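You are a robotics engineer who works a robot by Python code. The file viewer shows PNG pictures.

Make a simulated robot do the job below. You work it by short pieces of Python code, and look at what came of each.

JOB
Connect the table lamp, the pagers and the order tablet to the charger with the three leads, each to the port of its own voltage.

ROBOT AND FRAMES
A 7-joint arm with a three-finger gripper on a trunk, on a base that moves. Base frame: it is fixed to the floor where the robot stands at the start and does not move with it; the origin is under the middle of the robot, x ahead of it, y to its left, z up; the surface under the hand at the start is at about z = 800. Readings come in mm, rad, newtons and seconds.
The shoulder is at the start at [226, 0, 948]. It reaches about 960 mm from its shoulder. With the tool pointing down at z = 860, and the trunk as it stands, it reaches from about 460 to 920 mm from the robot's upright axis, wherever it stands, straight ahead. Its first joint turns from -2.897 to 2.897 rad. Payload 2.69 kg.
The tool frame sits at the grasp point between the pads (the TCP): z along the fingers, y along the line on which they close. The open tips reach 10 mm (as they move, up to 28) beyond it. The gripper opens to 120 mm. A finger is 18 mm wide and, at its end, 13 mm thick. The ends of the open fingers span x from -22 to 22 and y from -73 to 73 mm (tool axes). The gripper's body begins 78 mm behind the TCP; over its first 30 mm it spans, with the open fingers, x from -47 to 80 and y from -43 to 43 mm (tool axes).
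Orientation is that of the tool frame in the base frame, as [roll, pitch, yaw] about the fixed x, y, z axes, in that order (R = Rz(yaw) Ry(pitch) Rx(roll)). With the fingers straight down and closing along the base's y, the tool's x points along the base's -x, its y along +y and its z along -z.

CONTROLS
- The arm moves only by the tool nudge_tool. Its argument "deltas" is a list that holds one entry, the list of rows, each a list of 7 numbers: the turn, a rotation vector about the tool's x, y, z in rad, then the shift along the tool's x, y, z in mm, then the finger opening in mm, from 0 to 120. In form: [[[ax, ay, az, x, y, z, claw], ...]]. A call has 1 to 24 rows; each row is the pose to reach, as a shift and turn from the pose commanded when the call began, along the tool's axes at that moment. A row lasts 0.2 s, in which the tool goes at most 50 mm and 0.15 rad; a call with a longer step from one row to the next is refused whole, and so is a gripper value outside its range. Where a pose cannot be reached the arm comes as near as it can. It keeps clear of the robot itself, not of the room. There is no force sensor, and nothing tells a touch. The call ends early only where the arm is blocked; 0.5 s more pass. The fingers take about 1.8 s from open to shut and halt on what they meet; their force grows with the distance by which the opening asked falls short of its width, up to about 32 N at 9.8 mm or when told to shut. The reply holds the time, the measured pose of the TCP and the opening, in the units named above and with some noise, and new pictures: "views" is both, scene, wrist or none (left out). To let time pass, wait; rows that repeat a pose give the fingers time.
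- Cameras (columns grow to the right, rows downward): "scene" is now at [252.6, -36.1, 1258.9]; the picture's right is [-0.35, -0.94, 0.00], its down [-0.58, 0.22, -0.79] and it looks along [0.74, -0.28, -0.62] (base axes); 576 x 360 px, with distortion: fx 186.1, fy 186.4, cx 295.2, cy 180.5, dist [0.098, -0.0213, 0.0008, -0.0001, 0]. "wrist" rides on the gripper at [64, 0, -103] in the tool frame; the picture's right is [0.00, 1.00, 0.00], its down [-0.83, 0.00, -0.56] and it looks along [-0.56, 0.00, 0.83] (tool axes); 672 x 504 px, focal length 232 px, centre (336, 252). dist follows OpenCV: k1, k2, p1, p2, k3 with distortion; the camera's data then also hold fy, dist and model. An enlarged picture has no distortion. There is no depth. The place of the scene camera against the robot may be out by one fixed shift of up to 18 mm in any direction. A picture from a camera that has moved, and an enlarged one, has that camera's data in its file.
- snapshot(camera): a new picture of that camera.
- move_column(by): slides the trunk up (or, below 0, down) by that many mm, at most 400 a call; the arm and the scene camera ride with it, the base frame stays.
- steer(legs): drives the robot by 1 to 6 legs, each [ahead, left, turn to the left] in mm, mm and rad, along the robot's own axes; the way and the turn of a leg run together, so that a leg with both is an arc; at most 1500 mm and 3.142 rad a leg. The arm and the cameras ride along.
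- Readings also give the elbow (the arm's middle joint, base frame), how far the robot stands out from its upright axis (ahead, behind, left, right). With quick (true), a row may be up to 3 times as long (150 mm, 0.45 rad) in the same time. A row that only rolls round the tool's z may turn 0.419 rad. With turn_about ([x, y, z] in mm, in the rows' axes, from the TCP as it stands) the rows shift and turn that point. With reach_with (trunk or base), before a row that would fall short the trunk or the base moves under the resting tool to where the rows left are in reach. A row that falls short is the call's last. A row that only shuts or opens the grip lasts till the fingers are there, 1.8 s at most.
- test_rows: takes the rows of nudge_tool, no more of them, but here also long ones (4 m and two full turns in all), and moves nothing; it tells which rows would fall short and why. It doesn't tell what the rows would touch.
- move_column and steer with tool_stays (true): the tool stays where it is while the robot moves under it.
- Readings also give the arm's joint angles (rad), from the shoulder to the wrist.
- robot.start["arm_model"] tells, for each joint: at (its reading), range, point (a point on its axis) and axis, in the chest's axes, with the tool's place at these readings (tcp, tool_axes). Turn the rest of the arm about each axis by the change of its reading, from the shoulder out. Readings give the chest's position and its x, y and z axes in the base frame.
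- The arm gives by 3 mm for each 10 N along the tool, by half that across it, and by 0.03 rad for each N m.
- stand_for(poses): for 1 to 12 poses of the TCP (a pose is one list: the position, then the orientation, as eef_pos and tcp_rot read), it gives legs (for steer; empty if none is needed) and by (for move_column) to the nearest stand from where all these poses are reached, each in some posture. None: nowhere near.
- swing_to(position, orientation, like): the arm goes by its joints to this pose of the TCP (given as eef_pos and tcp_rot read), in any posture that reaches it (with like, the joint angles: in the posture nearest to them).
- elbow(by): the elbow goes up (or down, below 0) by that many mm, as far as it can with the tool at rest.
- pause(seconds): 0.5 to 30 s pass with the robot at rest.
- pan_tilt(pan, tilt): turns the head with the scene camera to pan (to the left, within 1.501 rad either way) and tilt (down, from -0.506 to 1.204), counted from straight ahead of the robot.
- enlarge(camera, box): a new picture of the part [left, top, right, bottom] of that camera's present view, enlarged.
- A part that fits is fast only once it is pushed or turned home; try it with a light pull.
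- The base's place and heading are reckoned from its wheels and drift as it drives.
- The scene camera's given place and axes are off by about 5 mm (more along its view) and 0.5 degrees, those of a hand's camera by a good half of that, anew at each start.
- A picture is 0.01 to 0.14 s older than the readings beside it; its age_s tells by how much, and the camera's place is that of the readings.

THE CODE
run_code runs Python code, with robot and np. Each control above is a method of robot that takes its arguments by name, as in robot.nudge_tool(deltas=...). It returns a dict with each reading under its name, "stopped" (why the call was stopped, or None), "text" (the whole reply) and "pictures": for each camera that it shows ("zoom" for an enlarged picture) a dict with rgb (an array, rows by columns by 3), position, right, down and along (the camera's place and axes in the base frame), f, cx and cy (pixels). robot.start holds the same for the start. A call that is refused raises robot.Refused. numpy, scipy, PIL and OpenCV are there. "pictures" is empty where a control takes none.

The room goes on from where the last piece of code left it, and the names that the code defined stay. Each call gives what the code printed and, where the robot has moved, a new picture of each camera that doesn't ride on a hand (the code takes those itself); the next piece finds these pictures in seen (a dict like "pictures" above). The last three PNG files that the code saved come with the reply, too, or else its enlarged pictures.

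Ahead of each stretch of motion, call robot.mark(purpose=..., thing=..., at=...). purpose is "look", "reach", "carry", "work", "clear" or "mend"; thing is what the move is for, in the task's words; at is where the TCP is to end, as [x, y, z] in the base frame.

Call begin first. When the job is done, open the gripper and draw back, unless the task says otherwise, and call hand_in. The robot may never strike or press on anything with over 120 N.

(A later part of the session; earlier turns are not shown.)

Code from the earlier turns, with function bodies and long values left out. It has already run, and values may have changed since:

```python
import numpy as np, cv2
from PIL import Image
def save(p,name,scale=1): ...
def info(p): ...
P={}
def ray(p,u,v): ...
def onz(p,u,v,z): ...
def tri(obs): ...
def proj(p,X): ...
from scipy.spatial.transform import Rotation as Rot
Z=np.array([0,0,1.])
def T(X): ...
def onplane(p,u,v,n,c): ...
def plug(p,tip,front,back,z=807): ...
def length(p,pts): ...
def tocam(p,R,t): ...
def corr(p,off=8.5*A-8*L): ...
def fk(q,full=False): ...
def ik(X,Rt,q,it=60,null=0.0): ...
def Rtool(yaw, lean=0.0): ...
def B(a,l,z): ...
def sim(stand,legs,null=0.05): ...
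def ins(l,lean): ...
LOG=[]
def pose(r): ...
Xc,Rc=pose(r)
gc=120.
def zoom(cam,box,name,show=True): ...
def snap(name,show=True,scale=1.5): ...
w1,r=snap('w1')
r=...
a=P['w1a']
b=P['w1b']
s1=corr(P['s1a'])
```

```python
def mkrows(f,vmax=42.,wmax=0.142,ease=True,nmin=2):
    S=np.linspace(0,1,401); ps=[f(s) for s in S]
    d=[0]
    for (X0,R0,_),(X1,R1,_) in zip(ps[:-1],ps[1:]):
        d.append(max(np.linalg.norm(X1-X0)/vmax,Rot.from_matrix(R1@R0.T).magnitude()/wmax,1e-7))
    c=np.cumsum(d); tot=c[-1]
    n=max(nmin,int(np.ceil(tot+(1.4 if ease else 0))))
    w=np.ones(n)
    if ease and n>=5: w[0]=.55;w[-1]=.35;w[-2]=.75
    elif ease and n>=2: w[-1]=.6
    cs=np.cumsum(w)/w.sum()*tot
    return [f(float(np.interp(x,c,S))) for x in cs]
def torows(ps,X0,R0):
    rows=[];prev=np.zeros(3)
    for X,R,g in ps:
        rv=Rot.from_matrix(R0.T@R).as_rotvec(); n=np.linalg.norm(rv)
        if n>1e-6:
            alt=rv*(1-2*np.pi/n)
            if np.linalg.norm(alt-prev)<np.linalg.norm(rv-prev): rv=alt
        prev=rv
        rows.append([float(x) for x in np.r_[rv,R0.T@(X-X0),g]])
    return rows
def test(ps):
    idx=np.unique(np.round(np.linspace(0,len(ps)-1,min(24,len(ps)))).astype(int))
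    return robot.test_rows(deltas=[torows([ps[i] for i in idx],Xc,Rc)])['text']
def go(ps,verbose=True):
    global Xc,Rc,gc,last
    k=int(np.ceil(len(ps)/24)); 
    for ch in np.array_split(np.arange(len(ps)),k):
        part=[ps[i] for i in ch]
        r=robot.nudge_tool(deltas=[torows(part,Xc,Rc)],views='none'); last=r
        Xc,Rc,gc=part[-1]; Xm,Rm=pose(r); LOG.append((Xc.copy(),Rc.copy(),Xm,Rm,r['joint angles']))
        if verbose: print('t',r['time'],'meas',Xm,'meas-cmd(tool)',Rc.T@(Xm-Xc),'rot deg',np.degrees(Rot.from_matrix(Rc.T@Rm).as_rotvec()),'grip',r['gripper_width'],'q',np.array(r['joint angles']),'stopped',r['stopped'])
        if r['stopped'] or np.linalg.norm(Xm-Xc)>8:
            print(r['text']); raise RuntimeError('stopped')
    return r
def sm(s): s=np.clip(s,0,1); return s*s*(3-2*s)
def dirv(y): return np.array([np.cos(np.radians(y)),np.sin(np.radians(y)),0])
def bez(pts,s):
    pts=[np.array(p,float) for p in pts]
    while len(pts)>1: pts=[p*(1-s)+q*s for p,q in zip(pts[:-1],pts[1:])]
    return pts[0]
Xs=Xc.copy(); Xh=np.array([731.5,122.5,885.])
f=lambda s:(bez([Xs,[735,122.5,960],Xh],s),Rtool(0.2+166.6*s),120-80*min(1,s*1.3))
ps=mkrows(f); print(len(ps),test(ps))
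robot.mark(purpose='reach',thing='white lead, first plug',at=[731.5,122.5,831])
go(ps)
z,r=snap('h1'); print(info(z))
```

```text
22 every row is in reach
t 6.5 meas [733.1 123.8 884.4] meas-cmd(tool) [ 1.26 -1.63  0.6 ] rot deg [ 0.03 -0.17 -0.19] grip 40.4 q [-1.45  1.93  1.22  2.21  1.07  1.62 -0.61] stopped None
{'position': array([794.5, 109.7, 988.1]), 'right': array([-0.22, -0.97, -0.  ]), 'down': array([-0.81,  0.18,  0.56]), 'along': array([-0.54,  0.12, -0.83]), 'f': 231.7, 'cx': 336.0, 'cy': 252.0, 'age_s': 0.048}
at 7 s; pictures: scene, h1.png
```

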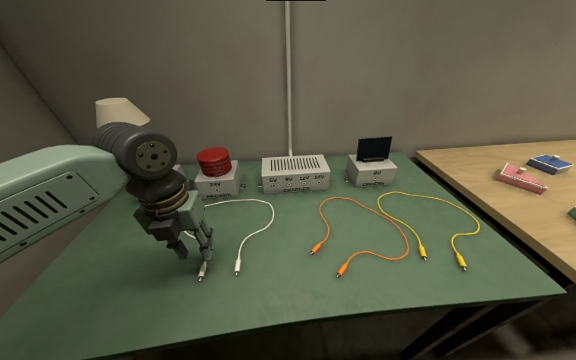

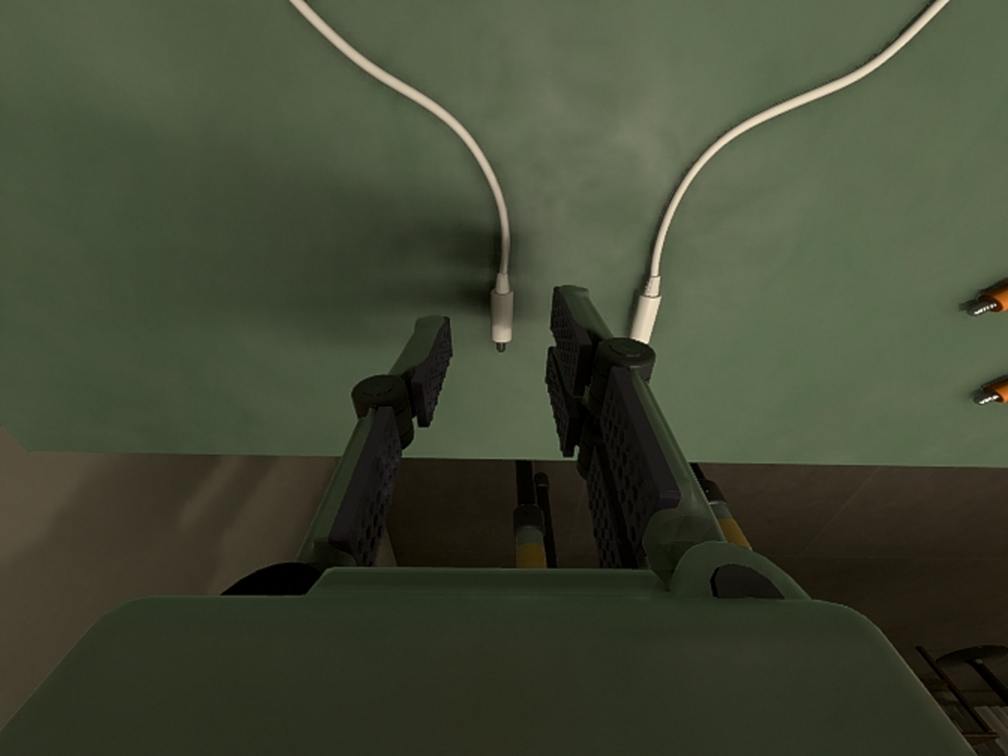

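```python
z=zoom('wrist',[280,175,392,259],'h1a'); z=zoom('wrist',[375,160,487,244],'h1b'); zoom('scene',[160,215,256,290],'h1s')
Xm,Rm=pose(last); print(tocam(P['h1'],Rm,Xm)['position'],tocam(P['h1'],Rc,Xc)['position'])
```

```text
[  62.69   -0.14 -103.89] [  64.26   -1.92 -103.1 ]
at 7 s; pictures: h1a.png, h1b.png, h1s.png
```

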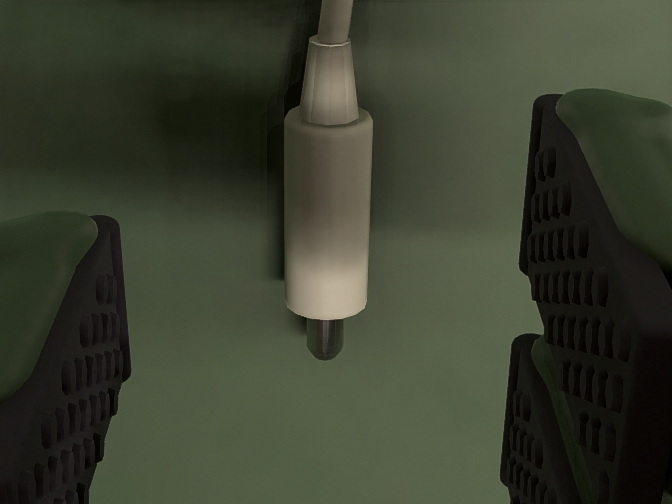

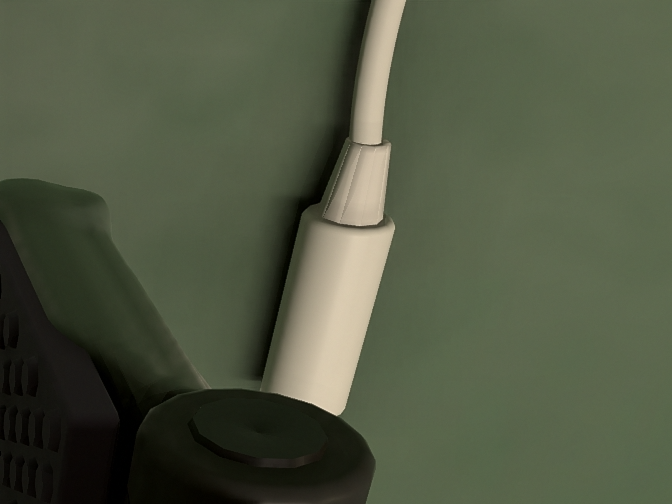

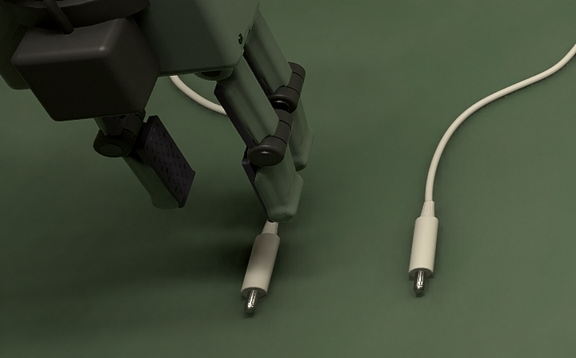

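```python
from scipy.optimize import least_squares
ca=np.radians(33.8); CN=np.array([64.,0,-103]); RCN=np.array([[0,1,0],[-np.cos(ca),0,-np.sin(ca)],[-np.sin(ca),0,np.cos(ca)]]).T  # cam axes in tool
def camR(p):
    M=np.c_[p['right'],p['down'],p['along']];u,s,vt=np.linalg.svd(M);return u@vt
def toolpose(p):
    R=camR(p)@RCN.T; return np.array(p['position'])-R@CN,R
CAL=np.zeros(6)
def cam(p,cal=None,frame='base'):
    cal=CAL if cal is None else cal
    X,R=toolpose(p) if frame=='base' else (np.zeros(3),np.eye(3))
    Rcam=R@Rot.from_rotvec(np.radians(cal[3:])).as_matrix()@RCN
    q=dict(p);q['position']=X+R@(CN+cal[:3]);q['right'],q['down'],q['along']=Rcam.T;return q
for n in('w0','w1','h1'):
    X,R=toolpose(P[n]);print(n,X,Rot.from_matrix(R).as_euler('xyz',degrees=True))
yy=np.array([0,1,0])
q=cam(P['wf2'],frame='tool')
for uv in [(222,33),(199,108),(190,136),(172,199)]: print(onplane(q,*uv,yy,60))
q=cam(P['wf1'],frame='tool')
for uv in [(540,61),(559,134)]: print(onplane(q,*uv,yy,-60))
q=cam(P['h1a'],frame='tool')
for uv in [(533,96),(519,273),(512,336),(500,484)]: print(onplane(q,*uv,yy,20))
for uv in [(119,217),(131,378)]: print(onplane(q,*uv,yy,-20))
print('W1 relief',tri([(cam(P['w1a']),427,421),(cam(P['h1a']),330,42)]),'W2 relief',tri([(cam(P['w1a']),107,329),(cam(P['h1b']),369,143)]))
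print('W1 rear',tri([(cam(P['w1a']),448,376),(cam(P['h1a']),329,118)]),'W2 rear',tri([(cam(P['w1a']),122,279),(cam(P['h1b']),349,216)]))
print('W1 front',tri([(cam(P['w1a']),502,245),(cam(P['h1a']),326,300)]))
zoom('wrist',[620,175,672,280],'h1c')
im=Image.fromarray(P['h1a']['rgb']); im=im.point(lambda v:255*(v/255)**0.5); im.resize((1344,1008),Image.BICUBIC).save('g1.png')
im=Image.fromarray(P['w1a']['rgb']); im.resize((1344,1008),Image.BICUBIC).save('g2.png')
```

```text
w0 [ 572.42  -43.52 1053.51] [-179.94    0.01 -179.75]
w1 [ 741.47   -0.88 1053.22] [-179.9    -0.07 -179.54]
h1 [732.19 123.97 885.05] [-179.98   -0.04  -12.87]
[18.26 60.    9.99]
[-0.41 60.   10.36]
[-8.39 60.   10.71]
[-27.74  60.    10.46]
[  8.81 -60.     5.48]
[ -8.49 -60.     4.1 ]
[16.36 20.   34.96]
[-3.36 20.   34.75]
[-11.99  20.    36.25]
[-32.55  20.    36.4 ]
[ 11.48 -20.    16.04]
[ -4.65 -20.    14.27]
W1 relief (array([743.12, 120.47, 810.18]), array([2.4, 2.4])) W2 relief (array([723.86,  43.91, 808.11]), array([2.5, 2.5]))
W1 rear (array([733.43, 122.94, 810.68]), array([2.2, 2.2])) W2 rear (array([713.94,  46.36, 807.59]), array([2.3, 2.3]))
W1 front (array([707.04, 129.38, 809.83]), array([2.3, 2.3]))
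at 7 s; pictures: h1c.png, g1.png, g2.png
```

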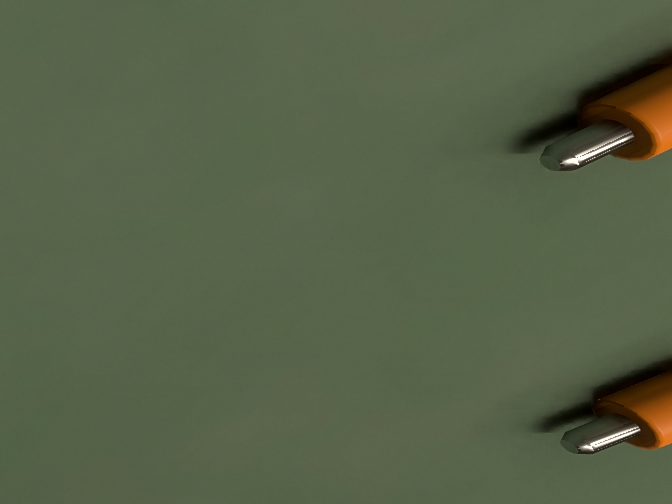

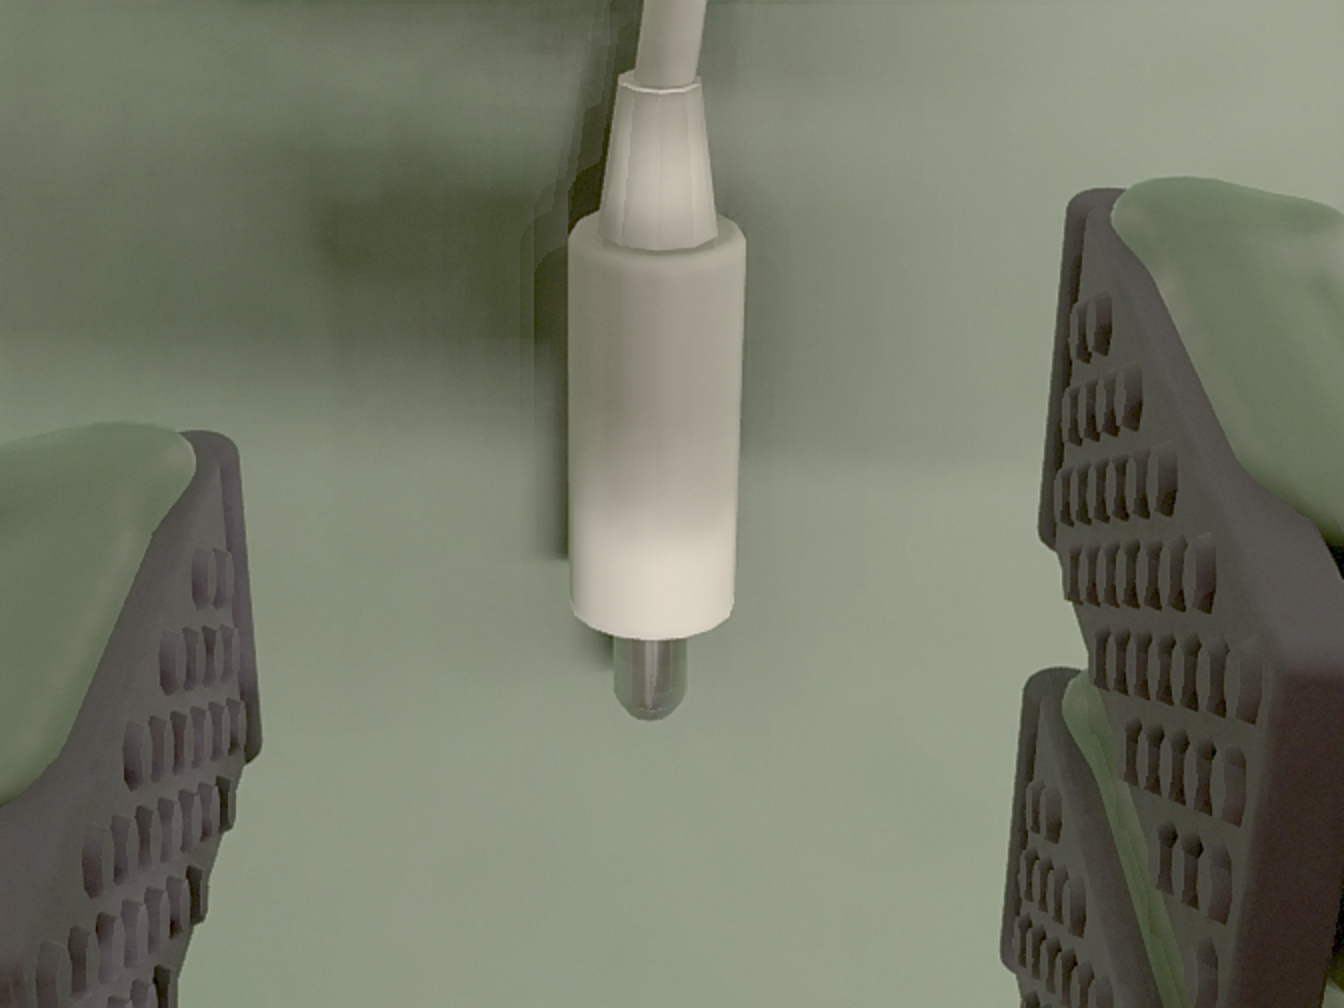

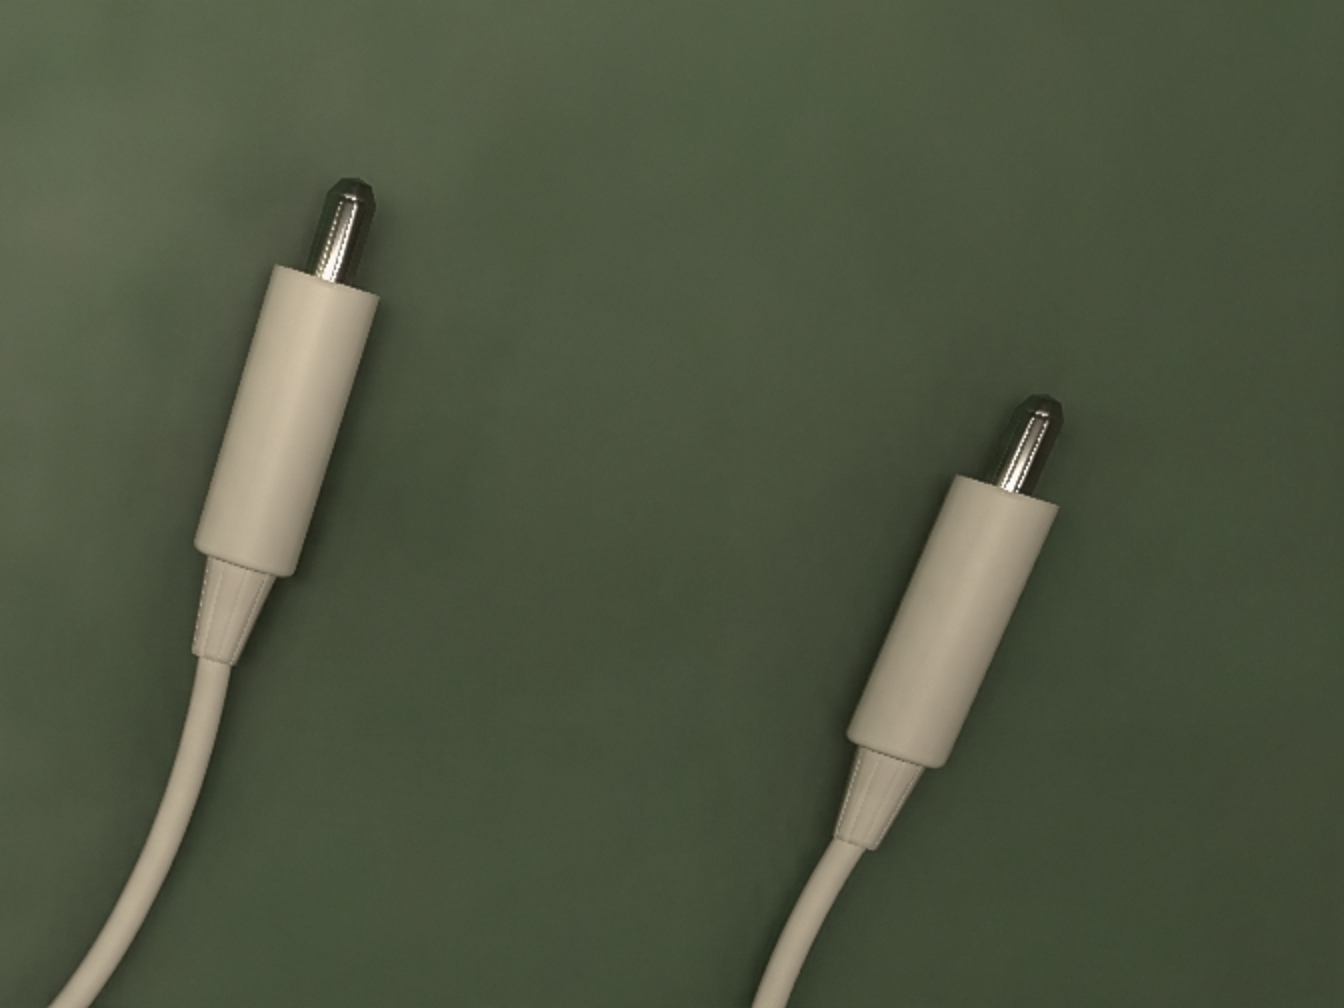

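```python
for n in('w1c','w1d','w1e'): save(P[n],n+'.png')
```

```text
at 7 s; pictures: w1c.png, w1d.png, w1e.png
```

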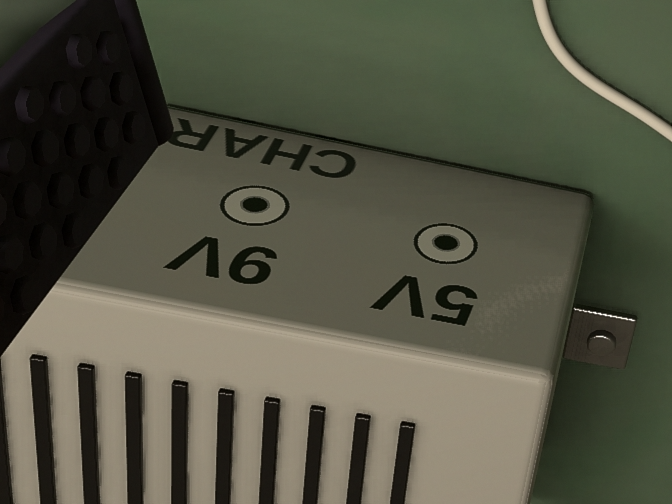

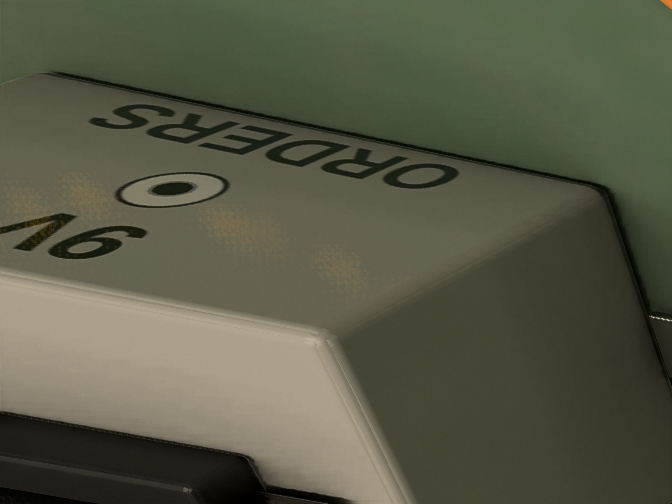

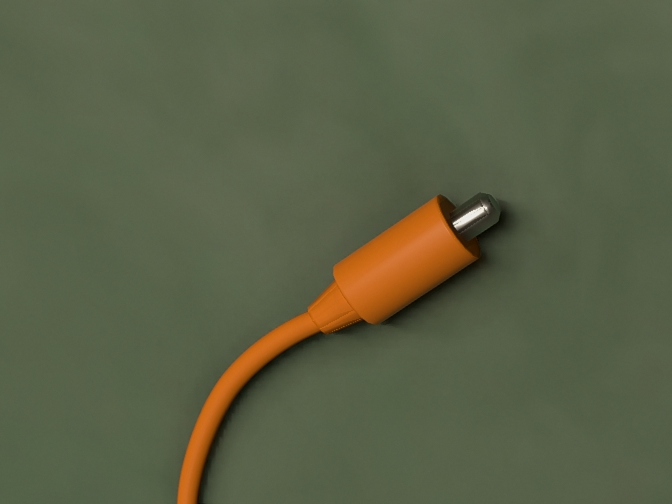

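```python
OLD={'wa','wb','wc','ww','wy','wp','w0'}
OBS={ # world points
'W1rel':[('ww',443,295),('w1a',428,421),('h1a',330,41)],
'W1rear':[('ww',458,266),('w1a',448,375),('h1a',328.5,119)],
'W1front':[('ww',502,188),('w1a',503.5,245),('h1a',326.5,301)],
'W2rel':[('ww',195,239),('w1a',107,329),('h1b',369,142)],
'W2rear':[('ww',208,209),('w1a',123,279),('h1b',349,216)],
'W2front':[('ww',243,127),('w1a',163,140)],
'O1front':[('wc',474,374),('w1e',460,228),('h1c',626,133)],
'O2front':[('wc',321,146),('h1c',633,426)],
's5':[('wa',521.5,221.5),('w1c',446,243)],'s9':[('wa',416,205),('w1c',255,205)],'spag':[('wb',240,237),('w1b',323,109)],
'scr1':[('wb',384,269),('w1b',500,183)],'scr2':[('wb',78,224),('w1b',132,117)]}
PADS=[('wf2',222,33,22,1,0),('wf2',199,108,4,1,0),('wf2',190,136,-4,1,0),('wf2',172,199,-22,1,0),('wf1',540,61,9,-1,0),('wf1',559,134,-9,-1,0),
('h1a',534,95,22,1,1),('h1a',519,273,4,1,1),('h1a',512,335,-4,1,1),('h1a',500,485,-22,1,1),('h1a',119,217,9,-1,1),('h1a',131,380,-9,-1,1)]
def bundle():
    names=list(OBS)
    def res(x):
        cal=x[:6];odo=x[6:9];zt=x[9:11];zp=x[11];hw=x[12];pts=x[13:].reshape(-1,3);out=[]
        for nm,X in zip(names,pts):
            for pn,u,v in OBS[nm]:
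                Y=X
                if pn in OLD: Y=Rot.from_euler('z',odo[2],degrees=True).apply(X)+np.r_[odo[:2],0]
                out+=list((proj(cam(P[pn],cal),Y)-[u,v])/1.5)
            if nm[0] in 'WOY': out.append((X[2]-zp)/0.3)
        for pn,u,v,px,sy,k in PADS:
            out+=list((proj(cam(P[pn],cal,'tool'),[px,sy*(59.95,20+hw)[k],zt[k]])-[u,v])/(np.array([1.5,3])))
        out+=list(cal[:3]/2.5)+list(cal[3:]/0.3)+[odo[0]/5,odo[1]/5,odo[2]/.5,(zt[0]-10)/1.0,hw/0.2]
        return np.array(out)
    x0=np.r_[np.zeros(9),10,26,807,0,np.concatenate([tri([(cam(P[pn]),u,v) for pn,u,v in OBS[n]])[0] for n in names])]
    s=least_squares(res,x0); sd=np.sqrt(np.diag(np.linalg.inv(s.jac.T@s.jac)))
    print('cal',s.x[:6],sd[:6],'\nodo',s.x[6:9],'ztip',s.x[9:11],sd[9:11],'zplug',s.x[11].round(2),sd[11].round(2),'hw',s.x[12].round(2),'rms',np.sqrt(np.mean(s.fun**2)).round(2))
    W=dict(zip(names,s.x[13:].reshape(-1,3)))
    for n in names: print(n,W[n],T(W[n]))
    print(s.fun.round(1))
    return s.x[:6],W
CAL,WP=bundle()
X,R=toolpose(P['h1']); print(R.T@(WP['W1front']-X),R.T@(WP['W1rear']-X))
q=cam(P['h1a']); print('dia',np.linalg.norm(onz(q,284.3,200,WP['W1rear'][2])-onz(q,371,200,WP['W1rear'][2])),'pin',np.linalg.norm(onz(q,306.5,330,WP['W1rear'][2])-onz(q,343.8,330,WP['W1rear'][2])))
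```

```text
cal [ 1.8   1.71  2.23  0.16  0.01 -0.27] [0.36 0.25 0.97 0.07 0.1  0.14] 
odo [ 0.18  1.1  -0.23] ztip [ 9.62 26.69] [0.93 1.07] zplug 804.69 1.32 hw 0.02 rms 0.59
W1rel [742.46 120.85 804.7 ] [690.39 298.68 804.7 ]
W1rear [732.27 123.3  804.64] [679.91 298.57 804.64]
W1front [705.58 129.65 804.57] [652.48 298.2  804.57]
W2rel [723.71  43.37 804.6 ] [691.15 218.98 804.6 ]
W2rear [713.75  45.84 804.46] [680.89 218.93 804.46]
W2front [686.8   51.84 804.68] [653.29 218.16 804.68]
O1front [ 667.95 -136.41  805.02] [681.03  31.01 805.02]
O2front [ 596.22 -171.98  804.83] [620.17 -21.01 804.83]
s5 [ 926.35 -104.55  838.88] [923.8  125.07 838.88]
s9 [ 912.57 -156.22  840.19] [923.07  71.61 840.19]
spag [969.91  78.05 840.08] [921.4  312.79 840.08]
scr1 [1053.72  183.98  804.02] [976.78 435.99 804.02]
scr2 [1006.52   -5.74  808.13] [977.39 240.49 808.13]
[ 0.1 -0.7  0.9  0.5  0.5 -0.2  0.   0.6 -0.1  0.9  0.1  0.7 -0.4 -0.1
 -0.   0.5  1.1  0.   0.7 -0.1 -0.4  0.7 -0.7  0.8  0.3  0.7 -0.1 -0.3
  0.4 -0.   0.1  1.1  0.4  0.7 -0.8 -0.3  0.1  0.2 -0.1 -0.  -0.2  0.9
 -1.5  0.1 -1.2 -0.5  1.1 -0.7  0.2 -0.4 -0.2  0.5  0.3 -0.2 -0.2  0.1
  0.4 -0.2 -0.2  0.1 -0.5  0.1  0.4 -0.1 -0.8  0.   0.6 -0.  -0.7  0.2
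  0.6 -0.2 -0.1 -0.8  0.2 -0.7  0.2 -0.1  0.2 -1.1 -1.2  0.4  0.4 -0.4
 -0.6  0.  -0.6 -1.2  0.1  1.4 -0.  -1.1 -1.2  1.4  0.1 -0.5  0.7  0.7
  0.9  0.5  0.  -0.9  0.   0.2 -0.5 -0.4  0.1]
[-27.26   0.41  80.47] [ 0.17  0.65 80.41]
dia 12.07283657612722 pin 5.499192215919861
at 7 s; pictures: none, as the robot has not moved
```

```python
def rel(d,rv=(0,0,0),g=None,vmax=30.,nmin=2):
    X0,R0,g0=Xc.copy(),Rc.copy(),gc; g=g0 if g is None else g
    return mkrows(lambda s:(X0+R0@np.array(d,float)*s,R0@Rot.from_rotvec(np.radians(rv)*s).as_matrix(),g0+(g-g0)*s),vmax=vmax,nmin=nmin)
X0,R0=Xc.copy(),Rc.copy()
ps=mkrows(lambda s:(X0+R0@np.array([-3.9*sm(s*1.5),0.5*sm(s*1.5),57.2*s]),R0,40-14*s),vmax=16)
ps.append((ps[-1][0],ps[-1][1],0.))
robot.mark(purpose='reach',thing='white lead, first plug',at=[float(v) for v in ps[-1][0]])
go(ps)
z,r=snap('g1',False); print(toolpose(z)[0])
zoom('wrist',[275,215,387,299],'g1a'); zoom('scene',[160,215,256,290],'g1s')
```

```text
t 9.2 meas [728.5 124.  827.4] meas-cmd(tool) [ 0.64 -1.28  0.4 ] rot deg [ 0.03 -0.06 -0.19] grip 12.1 q [-1.45  1.87  1.34  2.29  1.19  1.54 -0.64] stopped None
[728.63 123.4  826.8 ]
at 9 s; pictures: scene, g1a.png, g1s.png
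```

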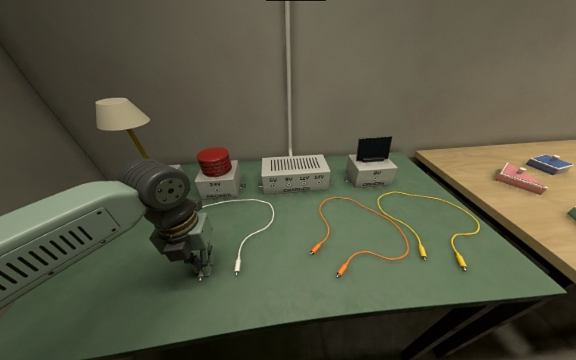

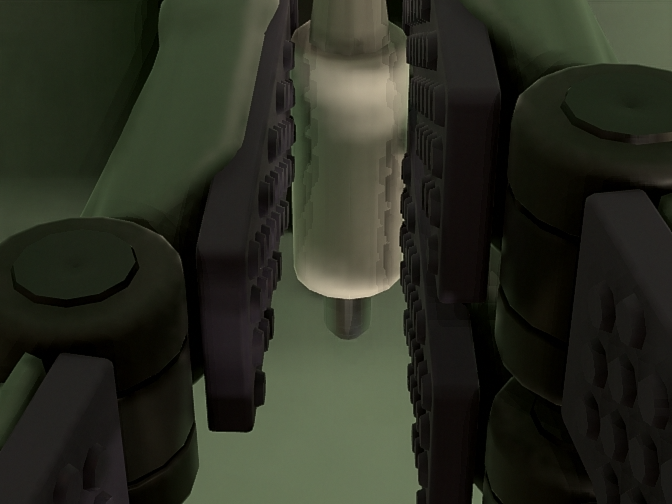

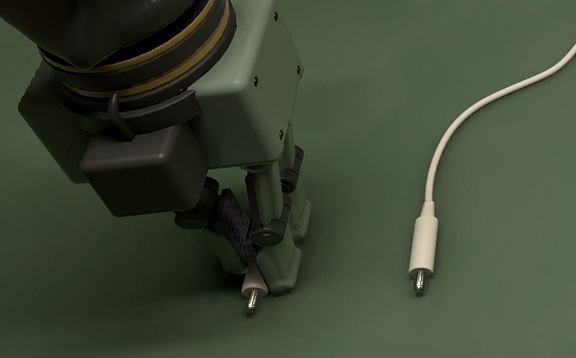

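```python
from scipy.ndimage import map_coordinates,gaussian_filter
def prof(p,a,b,n=None):
    a=np.array(a,float);b=np.array(b,float);n=n or int(np.linalg.norm(b-a))+1
    t=np.linspace(0,1,n);pts=a+(b-a)*t[:,None];im=p['rgb'].astype(float)
    return pts,np.stack([map_coordinates(gaussian_filter(im[...,c],0.7),[pts[:,1]-.5,pts[:,0]-.5],order=1) for c in range(3)],1)
def edge(p,a,b):
    n=int(np.linalg.norm(np.array(b,float)-a)*5)+1
    pts,v=prof(p,a,b,n); v=np.log(v+12); g=np.linalg.norm(gaussian_filter(v,(3,0),order=(1,0),mode='nearest'),axis=1); i=g.argmax(); return pts[i]
h=P['h1a'];g=P['g1a']
e_h=edge(h,(326,312),(326,326));e_g=edge(g,(347,290),(347,305));print(e_h,e_g)
t_h=edge(h,(325,354),(325,366));t_g=edge(g,(346,333),(346,345));print(t_h,t_g)
for v in(150,200,280):print('h',edge(h,(278,v),(292,v)),edge(h,(363,v),(378,v)))
for v in(240,255):print('g',edge(g,(287,v),(300,v)),edge(g,(395,v),(406,v)))
print(edge(h,(300,332),(312,332)),edge(h,(339,332),(349,332)),edge(g,(318,310),(329,310)),edge(g,(363,310),(374,310)))
X,R=toolpose(g)
for a_,b_ in((e_h,e_g),(t_h,t_g)):
    Y,rs=tri([(cam(h),*a_),(cam(g),*b_)]);print(Y,rs,R.T@(Y-X))
def bright(p,name,gam=0.55,sc=1.5,draw=None):
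    im=(255*(p['rgb']/255.)**gam).astype(np.uint8); im=cv2.resize(im,None,fx=sc,fy=sc,interpolation=cv2.INTER_CUBIC)
    for pts,col in (draw or []):
        for u,v in pts: cv2.circle(im,(int(round((u*sc-.5)*8)),int(round((v*sc-.5)*8))),7,col,-1,cv2.LINE_AA,3)
    Image.fromarray(im).save(name)
bright(g,'b1.png'); bright(P['g1s'],'b2.png')
```

```text
[326.  320.2] [347.  299.2]
[325.  360.2] [346.  339.4]
h [283.8 150. ] [372.2 150. ]
h [284. 200.] [370.6 200. ]
h [285.6 280. ] [367.8 280. ]
g [292.8 240. ] [399.8 240. ]
g [293.2 255. ] [403.6 255. ]
[301.4 332. ] [343.2 332. ] [324. 310.] [370.8 310. ]
[701.94 130.25 803.65] [0.5 0.5] [-27.51  -0.77  23.19]
[692.91 132.51 799.17] [0.5 0.5] [-36.81  -0.97  27.68]
at 9 s; pictures: b1.png, b2.png
```

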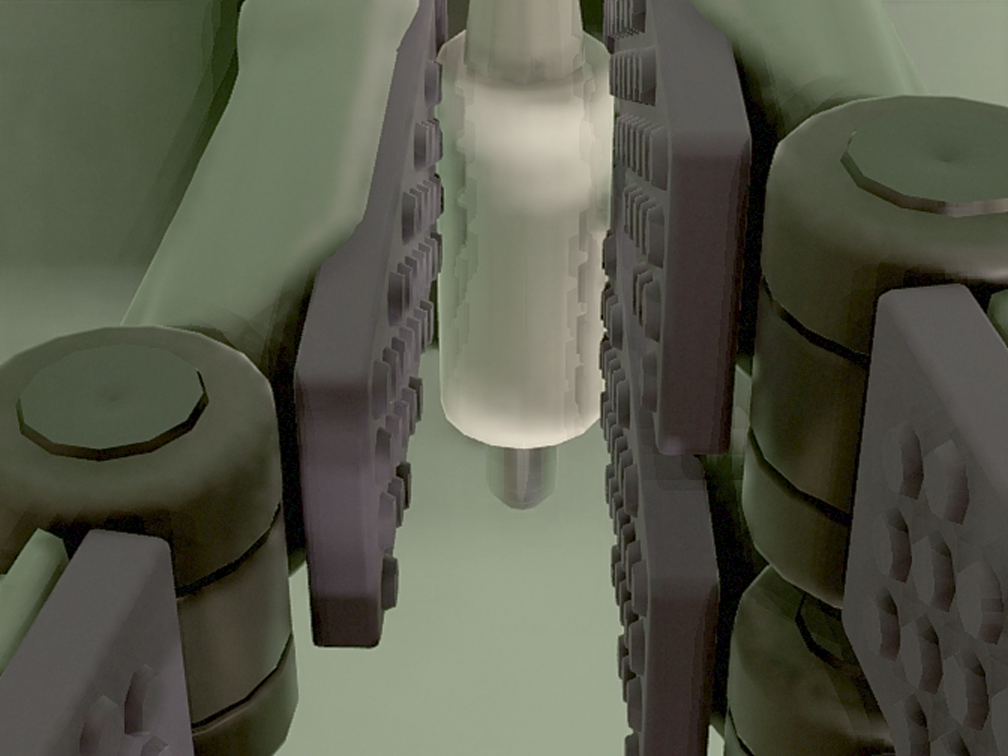

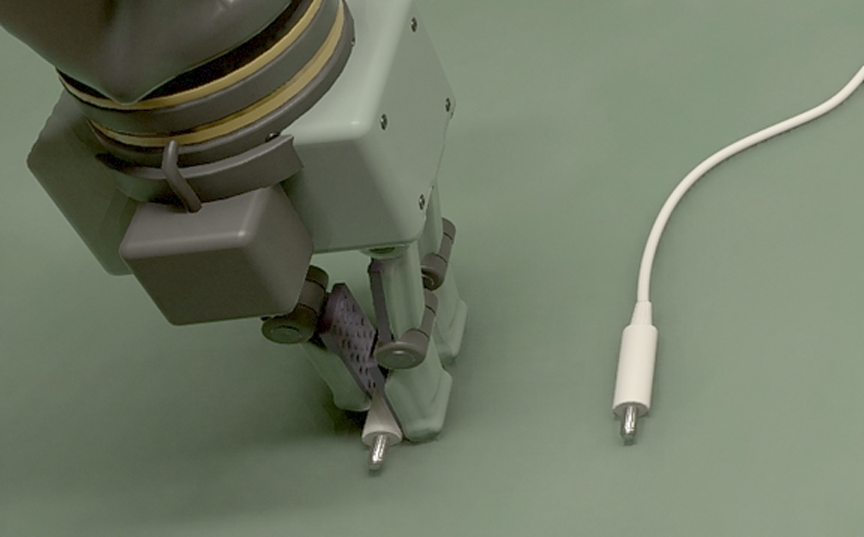

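```python
save(P['g1'],'g1.png',1.5)
z=zoom('wrist',[275,165,387,249],'g1b',False); bright(z,'b1.png')
print(proj(cam(P['g1']),WP['W2rel']),proj(cam(P['g1']),WP['W2front']))
z=zoom('wrist',[420,190,532,274],'g1c',False); bright(z,'b2.png',0.8)
```

```text
[472.45 209.63] [453.25 263.26]
at 9 s; pictures: g1.png, b1.png, b2.png
```

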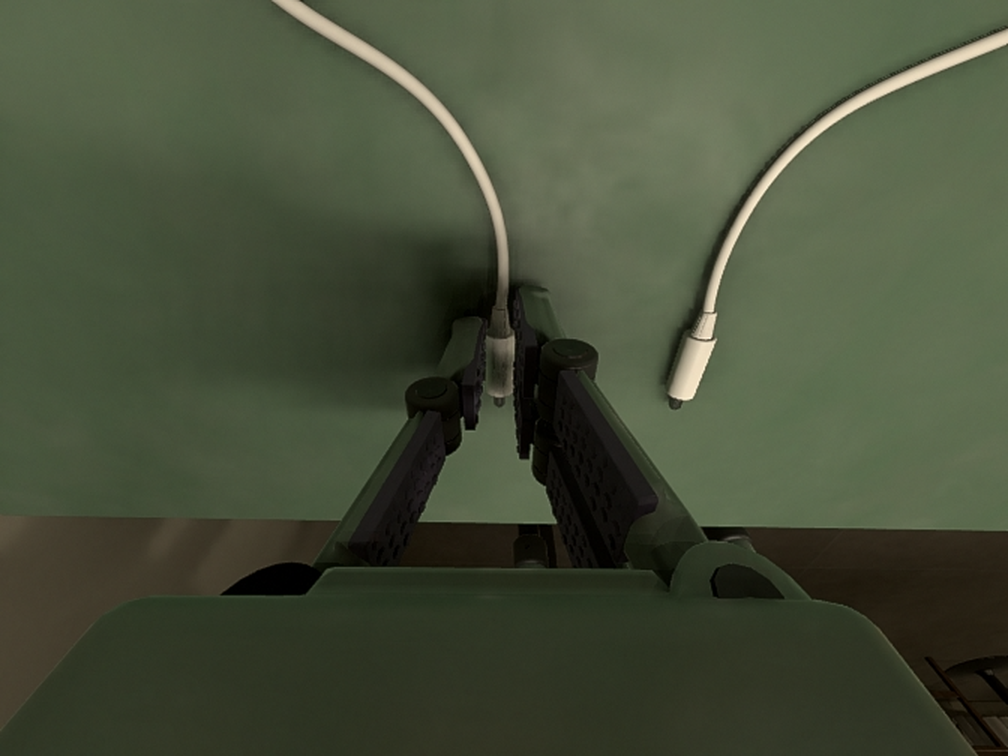

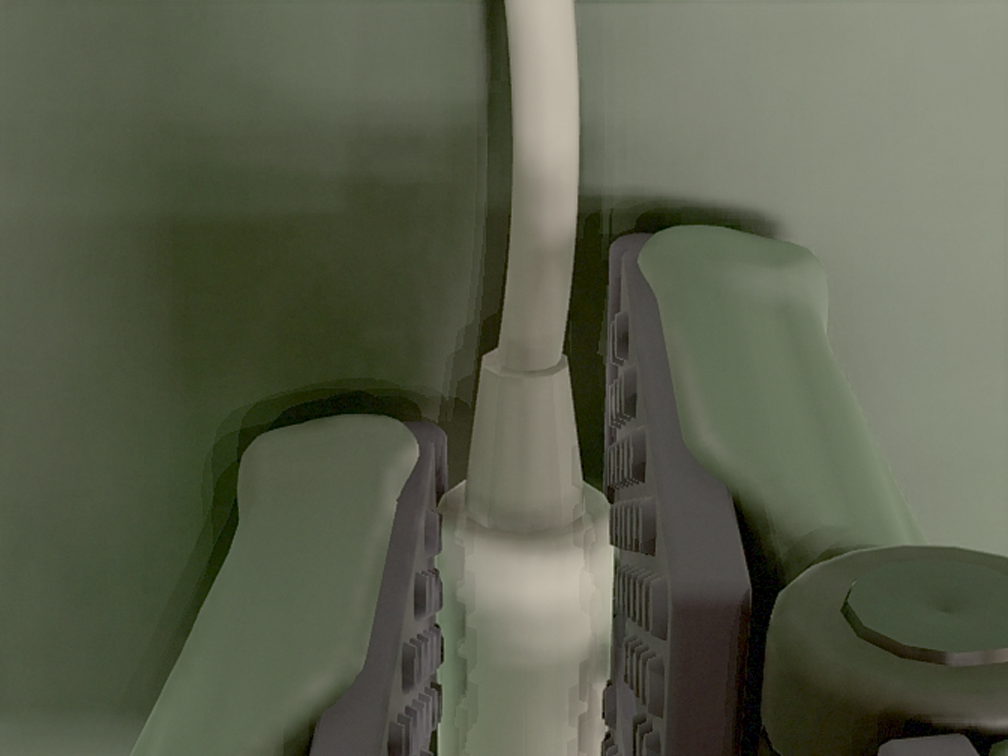

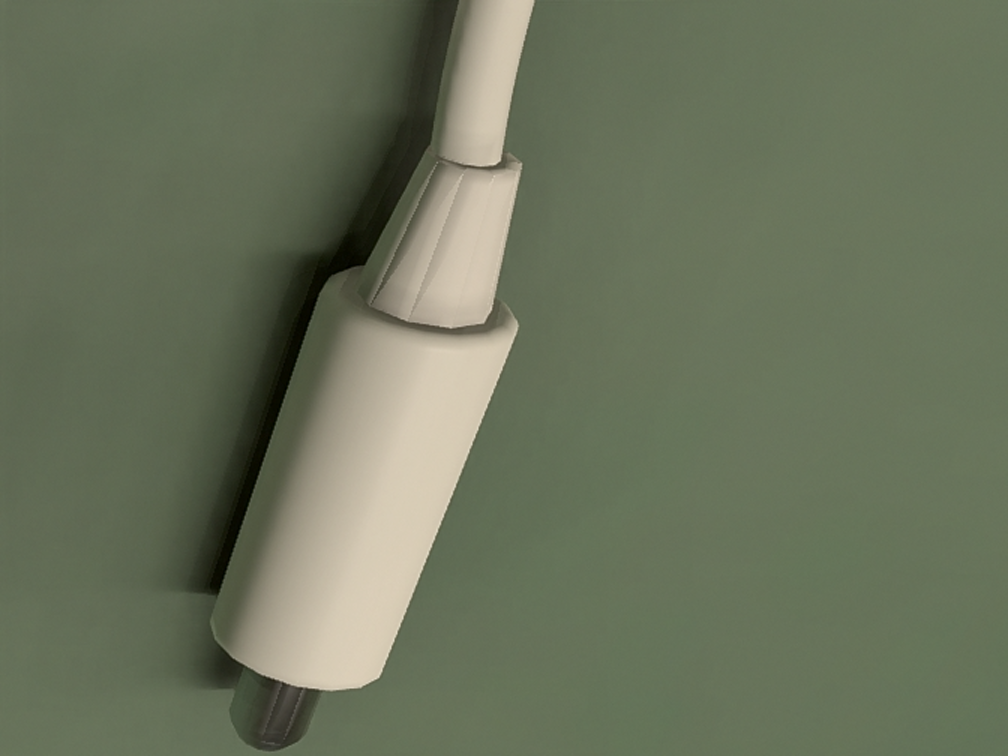

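```python
OBS['W1rel'].append(('g1b',350,240));OBS['W1rear'].append(('g1b',350,339));OBS['W1front'].append(('g1a',347.3,266.5))
OBS['W2rel'].append(('g1c',318,104));OBS['W2rear'].append(('g1c',280,203.5));OBS['W2front'].append(('g1c',197.7,434.3))
def key(p): return tuple(np.round(np.r_[p['position'],p['along']],4))
DP={}
def cam(p,cal=None,frame='base',dp=None):
    cal=CAL if cal is None else cal
    if frame=='base':
        X,R=toolpose(p); d=(DP if dp is None else dp).get(key(p))
        if d is not None: X=X+R@d[:3];R=R@Rot.from_rotvec(np.radians(d[3:])).as_matrix()
    else: X,R=np.zeros(3),np.eye(3)
    Rcam=R@Rot.from_rotvec(np.radians(cal[3:])).as_matrix()@RCN
    q=dict(p);q['position']=X+R@(CN+cal[:3]);q['right'],q['down'],q['along']=Rcam.T;q['X']=X;q['R']=R;return q
def bundle(verbose=True,extra=None):
    names=list(OBS); keys=[]
    for n in names:
        for pn,u,v in OBS[n]:
            if key(P[pn]) not in keys: keys.append(key(P[pn]))
    nk=len(keys)
    def res(x):
        cal=x[:6];odo=x[6:9];zt=x[9:11];zp=x[11];hw=x[12];dps=x[13:13+6*nk].reshape(-1,6);pts=x[13+6*nk:].reshape(-1,3);out=[];dp=dict(zip(keys,dps));C={}
        for nm,X in zip(names,pts):
            for pn,u,v in OBS[nm]:
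                Y=X
                if pn in OLD: Y=Rot.from_euler('z',odo[2],degrees=True).apply(X)+np.r_[odo[:2],0]
                if pn not in C: C[pn]=cam(P[pn],cal,dp=dp)
                out+=list((proj(C[pn],Y)-[u,v])/(1.5 if nm[0] in 'WOY' or nm[:3]=='scr' else 0.7))
            if nm[0] in 'WOY': out.append((X[2]-zp)/0.3)
        for pn,u,v,px,sy,k in PADS:
            if pn+'t' not in C: C[pn+'t']=cam(P[pn],cal,'tool')
            out+=list((proj(C[pn+'t'],[px,sy*((60,20)[k]+hw),zt[k]])-[u,v])/(np.array([1.5,3])))
        out+=list(cal[:3]/2.5)+list(cal[3:]/0.3)+[odo[0]/5,odo[1]/5,odo[2]/.5,(zt[0]-10)/1.0,hw/0.3]
        out+=list((dps/np.array([.5,.5,.5,.1,.1,.1])).ravel())
        if extra: out+=list(extra(dict(zip(names,pts)),zp))
        return np.array(out)
    x0=np.r_[CAL,np.zeros(3),10,26,805,0,np.zeros(6*nk),np.concatenate([tri([(cam(P[pn]),u,v) for pn,u,v in OBS[n]])[0] for n in names])]
    s=least_squares(res,x0); sd=np.sqrt(np.diag(np.linalg.inv(s.jac.T@s.jac)))
    print('cal',s.x[:6],sd[:6],'\nodo',s.x[6:9],'ztip',s.x[9:11],sd[9:11],'zplug',s.x[11].round(2),sd[11].round(2),'hw',s.x[12].round(2),'rms',np.sqrt(np.mean(s.fun**2)).round(2),'max',np.abs(s.fun).max().round(1))
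    W=dict(zip(names,s.x[13+6*nk:].reshape(-1,3))); dp=dict(zip(keys,s.x[13:13+6*nk].reshape(-1,6)))
    if verbose:
        for n in names: print(n,W[n],T(W[n]))
        for k in keys: print(np.array(k[:3]),dp[k])
    return s.x[:6],W,dp
CAL,WP,DP=bundle()
q=cam(P['g1a']); print([q['R'].T@(WP[n]-q['X']) for n in('W1front','W1rear','W1rel')])
for pn,a_,b_,n in (('h1a',(284,200),(370.6,200),'W1rear'),('g1a',(293.2,255),(401.4,255),'W1rear')):
    q=cam(P[pn]);print('dia',np.linalg.norm(onz(q,*a_,WP[n][2])-onz(q,*b_,WP[n][2])))
```

```text
cal [ 1.61  1.92  2.02  0.33  0.12 -0.37] [0.45 0.31 0.98 0.1  0.14 0.14] 
odo [ 0.14 -0.19 -0.12] ztip [ 9.68 26.69] [0.93 1.07] zplug 803.08 1.3 hw 0.0 rms 0.5 max 1.6
W1rel [742.46 120.62 803.11] [690.45 298.46 803.11]
W1rear [732.24 123.01 803.04] [679.95 298.28 803.04]
W1front [705.35 129.4  803.07] [652.31 297.9  803.07]
W2rel [723.91  42.79 803.02] [691.49 218.46 803.02]
W2rear [713.77  45.33 802.96] [681.03 218.44 802.96]
W2front [686.42  51.77 803.29] [652.94 218.   803.29]
O1front [ 668.   -137.66  803.21] [681.38  29.81 803.21]
O2front [ 596.2  -173.06  802.97] [620.42 -22.06 802.97]
s5 [ 929.33 -105.75  835.76] [926.99 124.65 835.76]
s9 [ 915.28 -157.86  837.47] [926.1   70.68 837.47]
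spag [973.69  78.94 835.85] [924.85 314.57 835.85]
scr1 [1058.69  186.24  798.63] [981.04 439.4  798.63]
scr2 [1011.13   -5.89  803.41] [981.89 241.47 803.41]
[ 508.4  -43.7 1156.5] [ 0.    0.    0.02  0.02  0.02 -0.  ]
[ 677.6   -1.2 1156.3] [-0.22  0.16 -0.35 -0.02 -0.04 -0.01]
[794.5 109.7 988.1] [ 0.24  0.57  0.59  0.02 -0.    0.06]
[791.2 109.2 929.7] [-0.42 -0.36 -0.26  0.01  0.01 -0.02]
[array([-23.59,  -0.34,  24.03]), array([ 4.05, -0.06, 24.02]), array([14.55,  0.01, 23.93])]
dia 12.13080102247493
dia 11.884054453389831
at 9 s; pictures: none, as the robot has not moved
```

```python
def carry(Xe,y0,y1,l0=0,l1=0,lift=100,back=60,liftend=70,g=None,mid=None):
    Xs=Xc.copy(); R0=Rc.copy(); dR=Rot.from_matrix(R0@Rtool(y0,l0).T).as_rotvec()
    pts=[Xs,Xs+Z*lift]+([mid] if mid is not None else [])+[Xe+Z*liftend-dirv(y1)*back,Xe]
    gg=gc if g is None else g
    def f(s):
        u=np.clip((s-0.06)/0.88,0,1); u=0.7*u+0.3*sm(u); v=sm((s-0.4)/0.55)
        return bez(pts,s),Rot.from_rotvec(dR*(1-u)).as_matrix()@Rtool(y0+(y1-y0)*u,l0+(l1-l0)*v),gg
    return mkrows(f,wmax=0.147)
Xe=B(868,17,861)
ps=carry(Xe,166.8,-14.2); print(len(ps),test(ps)); print(np.array([T(p[0]) for p in ps]).round(0))
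robot.mark(purpose='carry',thing='white lead to the charger 12V port',at=[float(v) for v in B(903,17,861)])
go(ps)
z,r=snap('p1'); print(T(toolpose(z)[0]))
z=zoom('wrist',[275,225,387,309],'p1a',False); bright(z,'b1.png',0.7)
```

```text
24 every row is in reach
[[677. 293. 847.]
 [681. 286. 860.]
 [686. 276. 870.]
 [691. 265. 878.]
 [697. 253. 885.]
 [704. 240. 891.]
 [711. 226. 896.]
 [719. 212. 900.]
 [726. 198. 903.]
 [734. 183. 905.]
 [743. 169. 907.]
 [751. 154. 908.]
 [760. 139. 909.]
 [769. 124. 909.]
 [778. 110. 908.]
 [787.  96. 907.]
 [797.  82. 904.]
 [807.  69. 902.]
 [817.  56. 898.]
 [827.  44. 893.]
 [837.  33. 887.]
 [848.  25. 879.]
 [858.  19. 871.]
 [868.  17. 861.]]
t 14.6 meas [ 844.8 -193.3  862.1] meas-cmd(tool) [ 1.58  2.08 -1.1 ] rot deg [ 0.09 -0.34 -0.13] grip 12.1 q [-0.39  1.8   1.39  1.7   1.32  1.71  2.04] stopped None
[867.35  17.48 861.83]
at 15 s; pictures: scene, p1.png, b1.png
```

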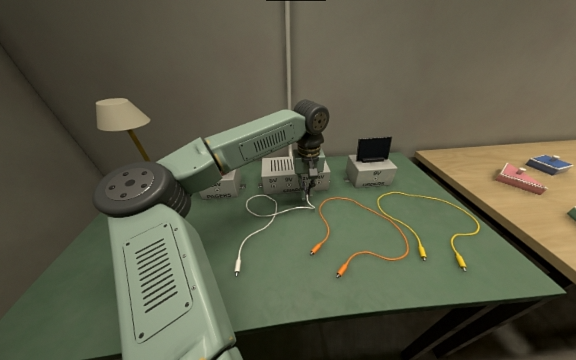

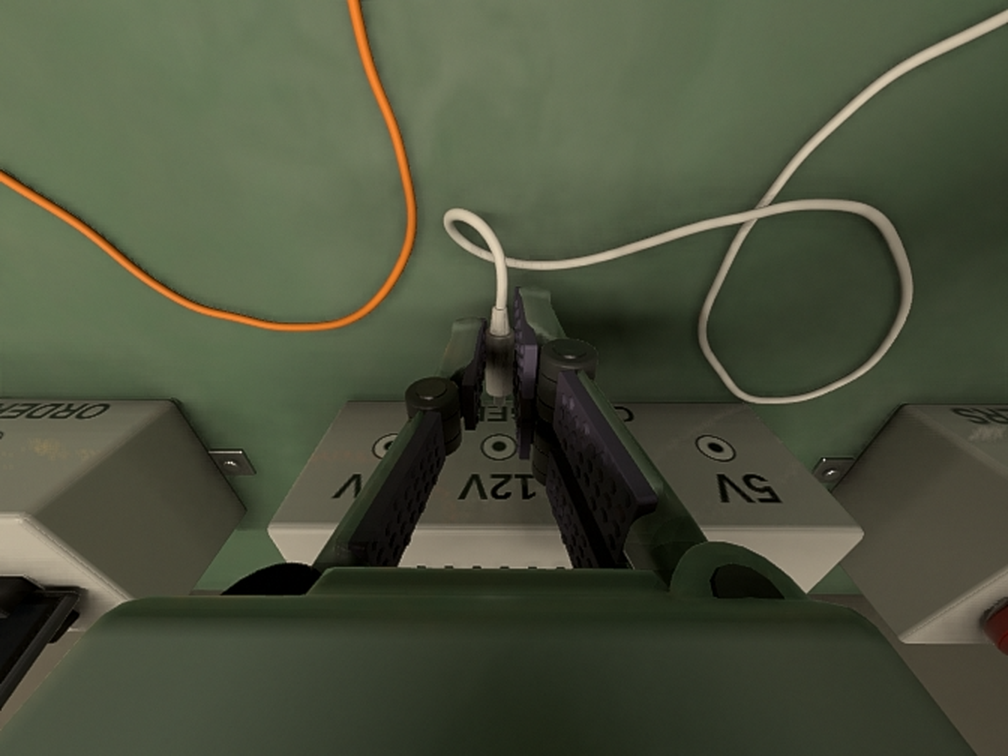

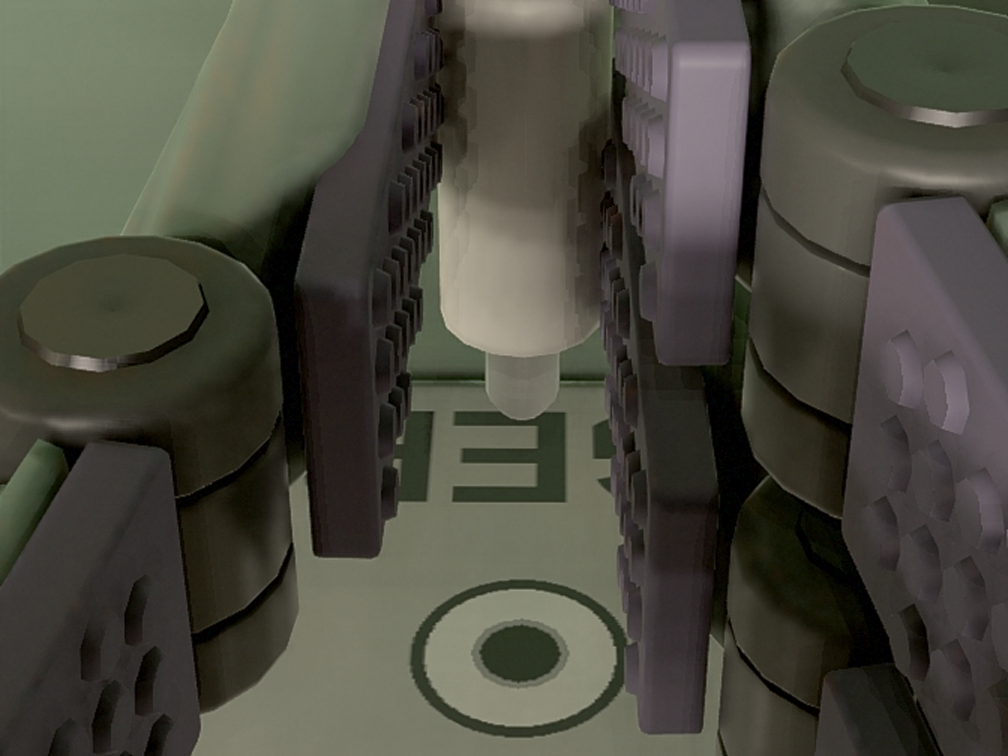

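```python
def blob(p,u,v,r):
    im=p['rgb'].astype(float).mean(2); u0,v0=int(u),int(v); R_=int(r*1.6)+2
    sub=gaussian_filter(im,0.6)[max(0,v0-R_):v0+R_+1,max(0,u0-R_):u0+R_+1]; ov,ou=max(0,v0-R_),max(0,u0-R_)
    from scipy.ndimage import label
    lo=np.median(im[v0-1:v0+2,u0-1:u0+2]); hi=np.percentile(sub,80); m=sub<lo+(hi-lo)*0.35
    lb,_=label(m); m=lb==lb[v0-ov,u0-ou]; vv,uu=np.nonzero(m); return (uu.mean()+ou+.5,vv.mean()+ov+.5,m.sum())
zoom('wrist',[440,255,600,375],'p1b'); zoom('wrist',[100,250,280,385],'p1c')
for pn,u,v,r_ in [('p1a',346,435,28),('wa',521.5,221.5,7),('wa',416,205,7),('wa',307,187,7),('wa',194,168,7),('w1c',446,243,13),('w1c',255,205,13),('wb',240,237,7),('w1b',323,109,7),('wb',556,289,7),('w1d',173,189,20)]:
    print(pn,np.array(blob(P[pn],u,v,r_)))
```

```text
p1a [ 346.87  435.75 1567.  ]
wa [522.61 222.01 108.  ]
wa [416.52 204.54 114.  ]
wa [307.23 186.64 120.  ]
wa [194.79 168.08 122.  ]
w1c [446.07 242.81 270.  ]
w1c [254.99 204.71 284.  ]
wb [240.32 237.23  91.  ]
w1b [323.82 109.15 104.  ]
wb [557.04 289.39  81.  ]
w1d [172.5  188.88 400.  ]
at 15 s; pictures: p1b.png, p1c.png
```

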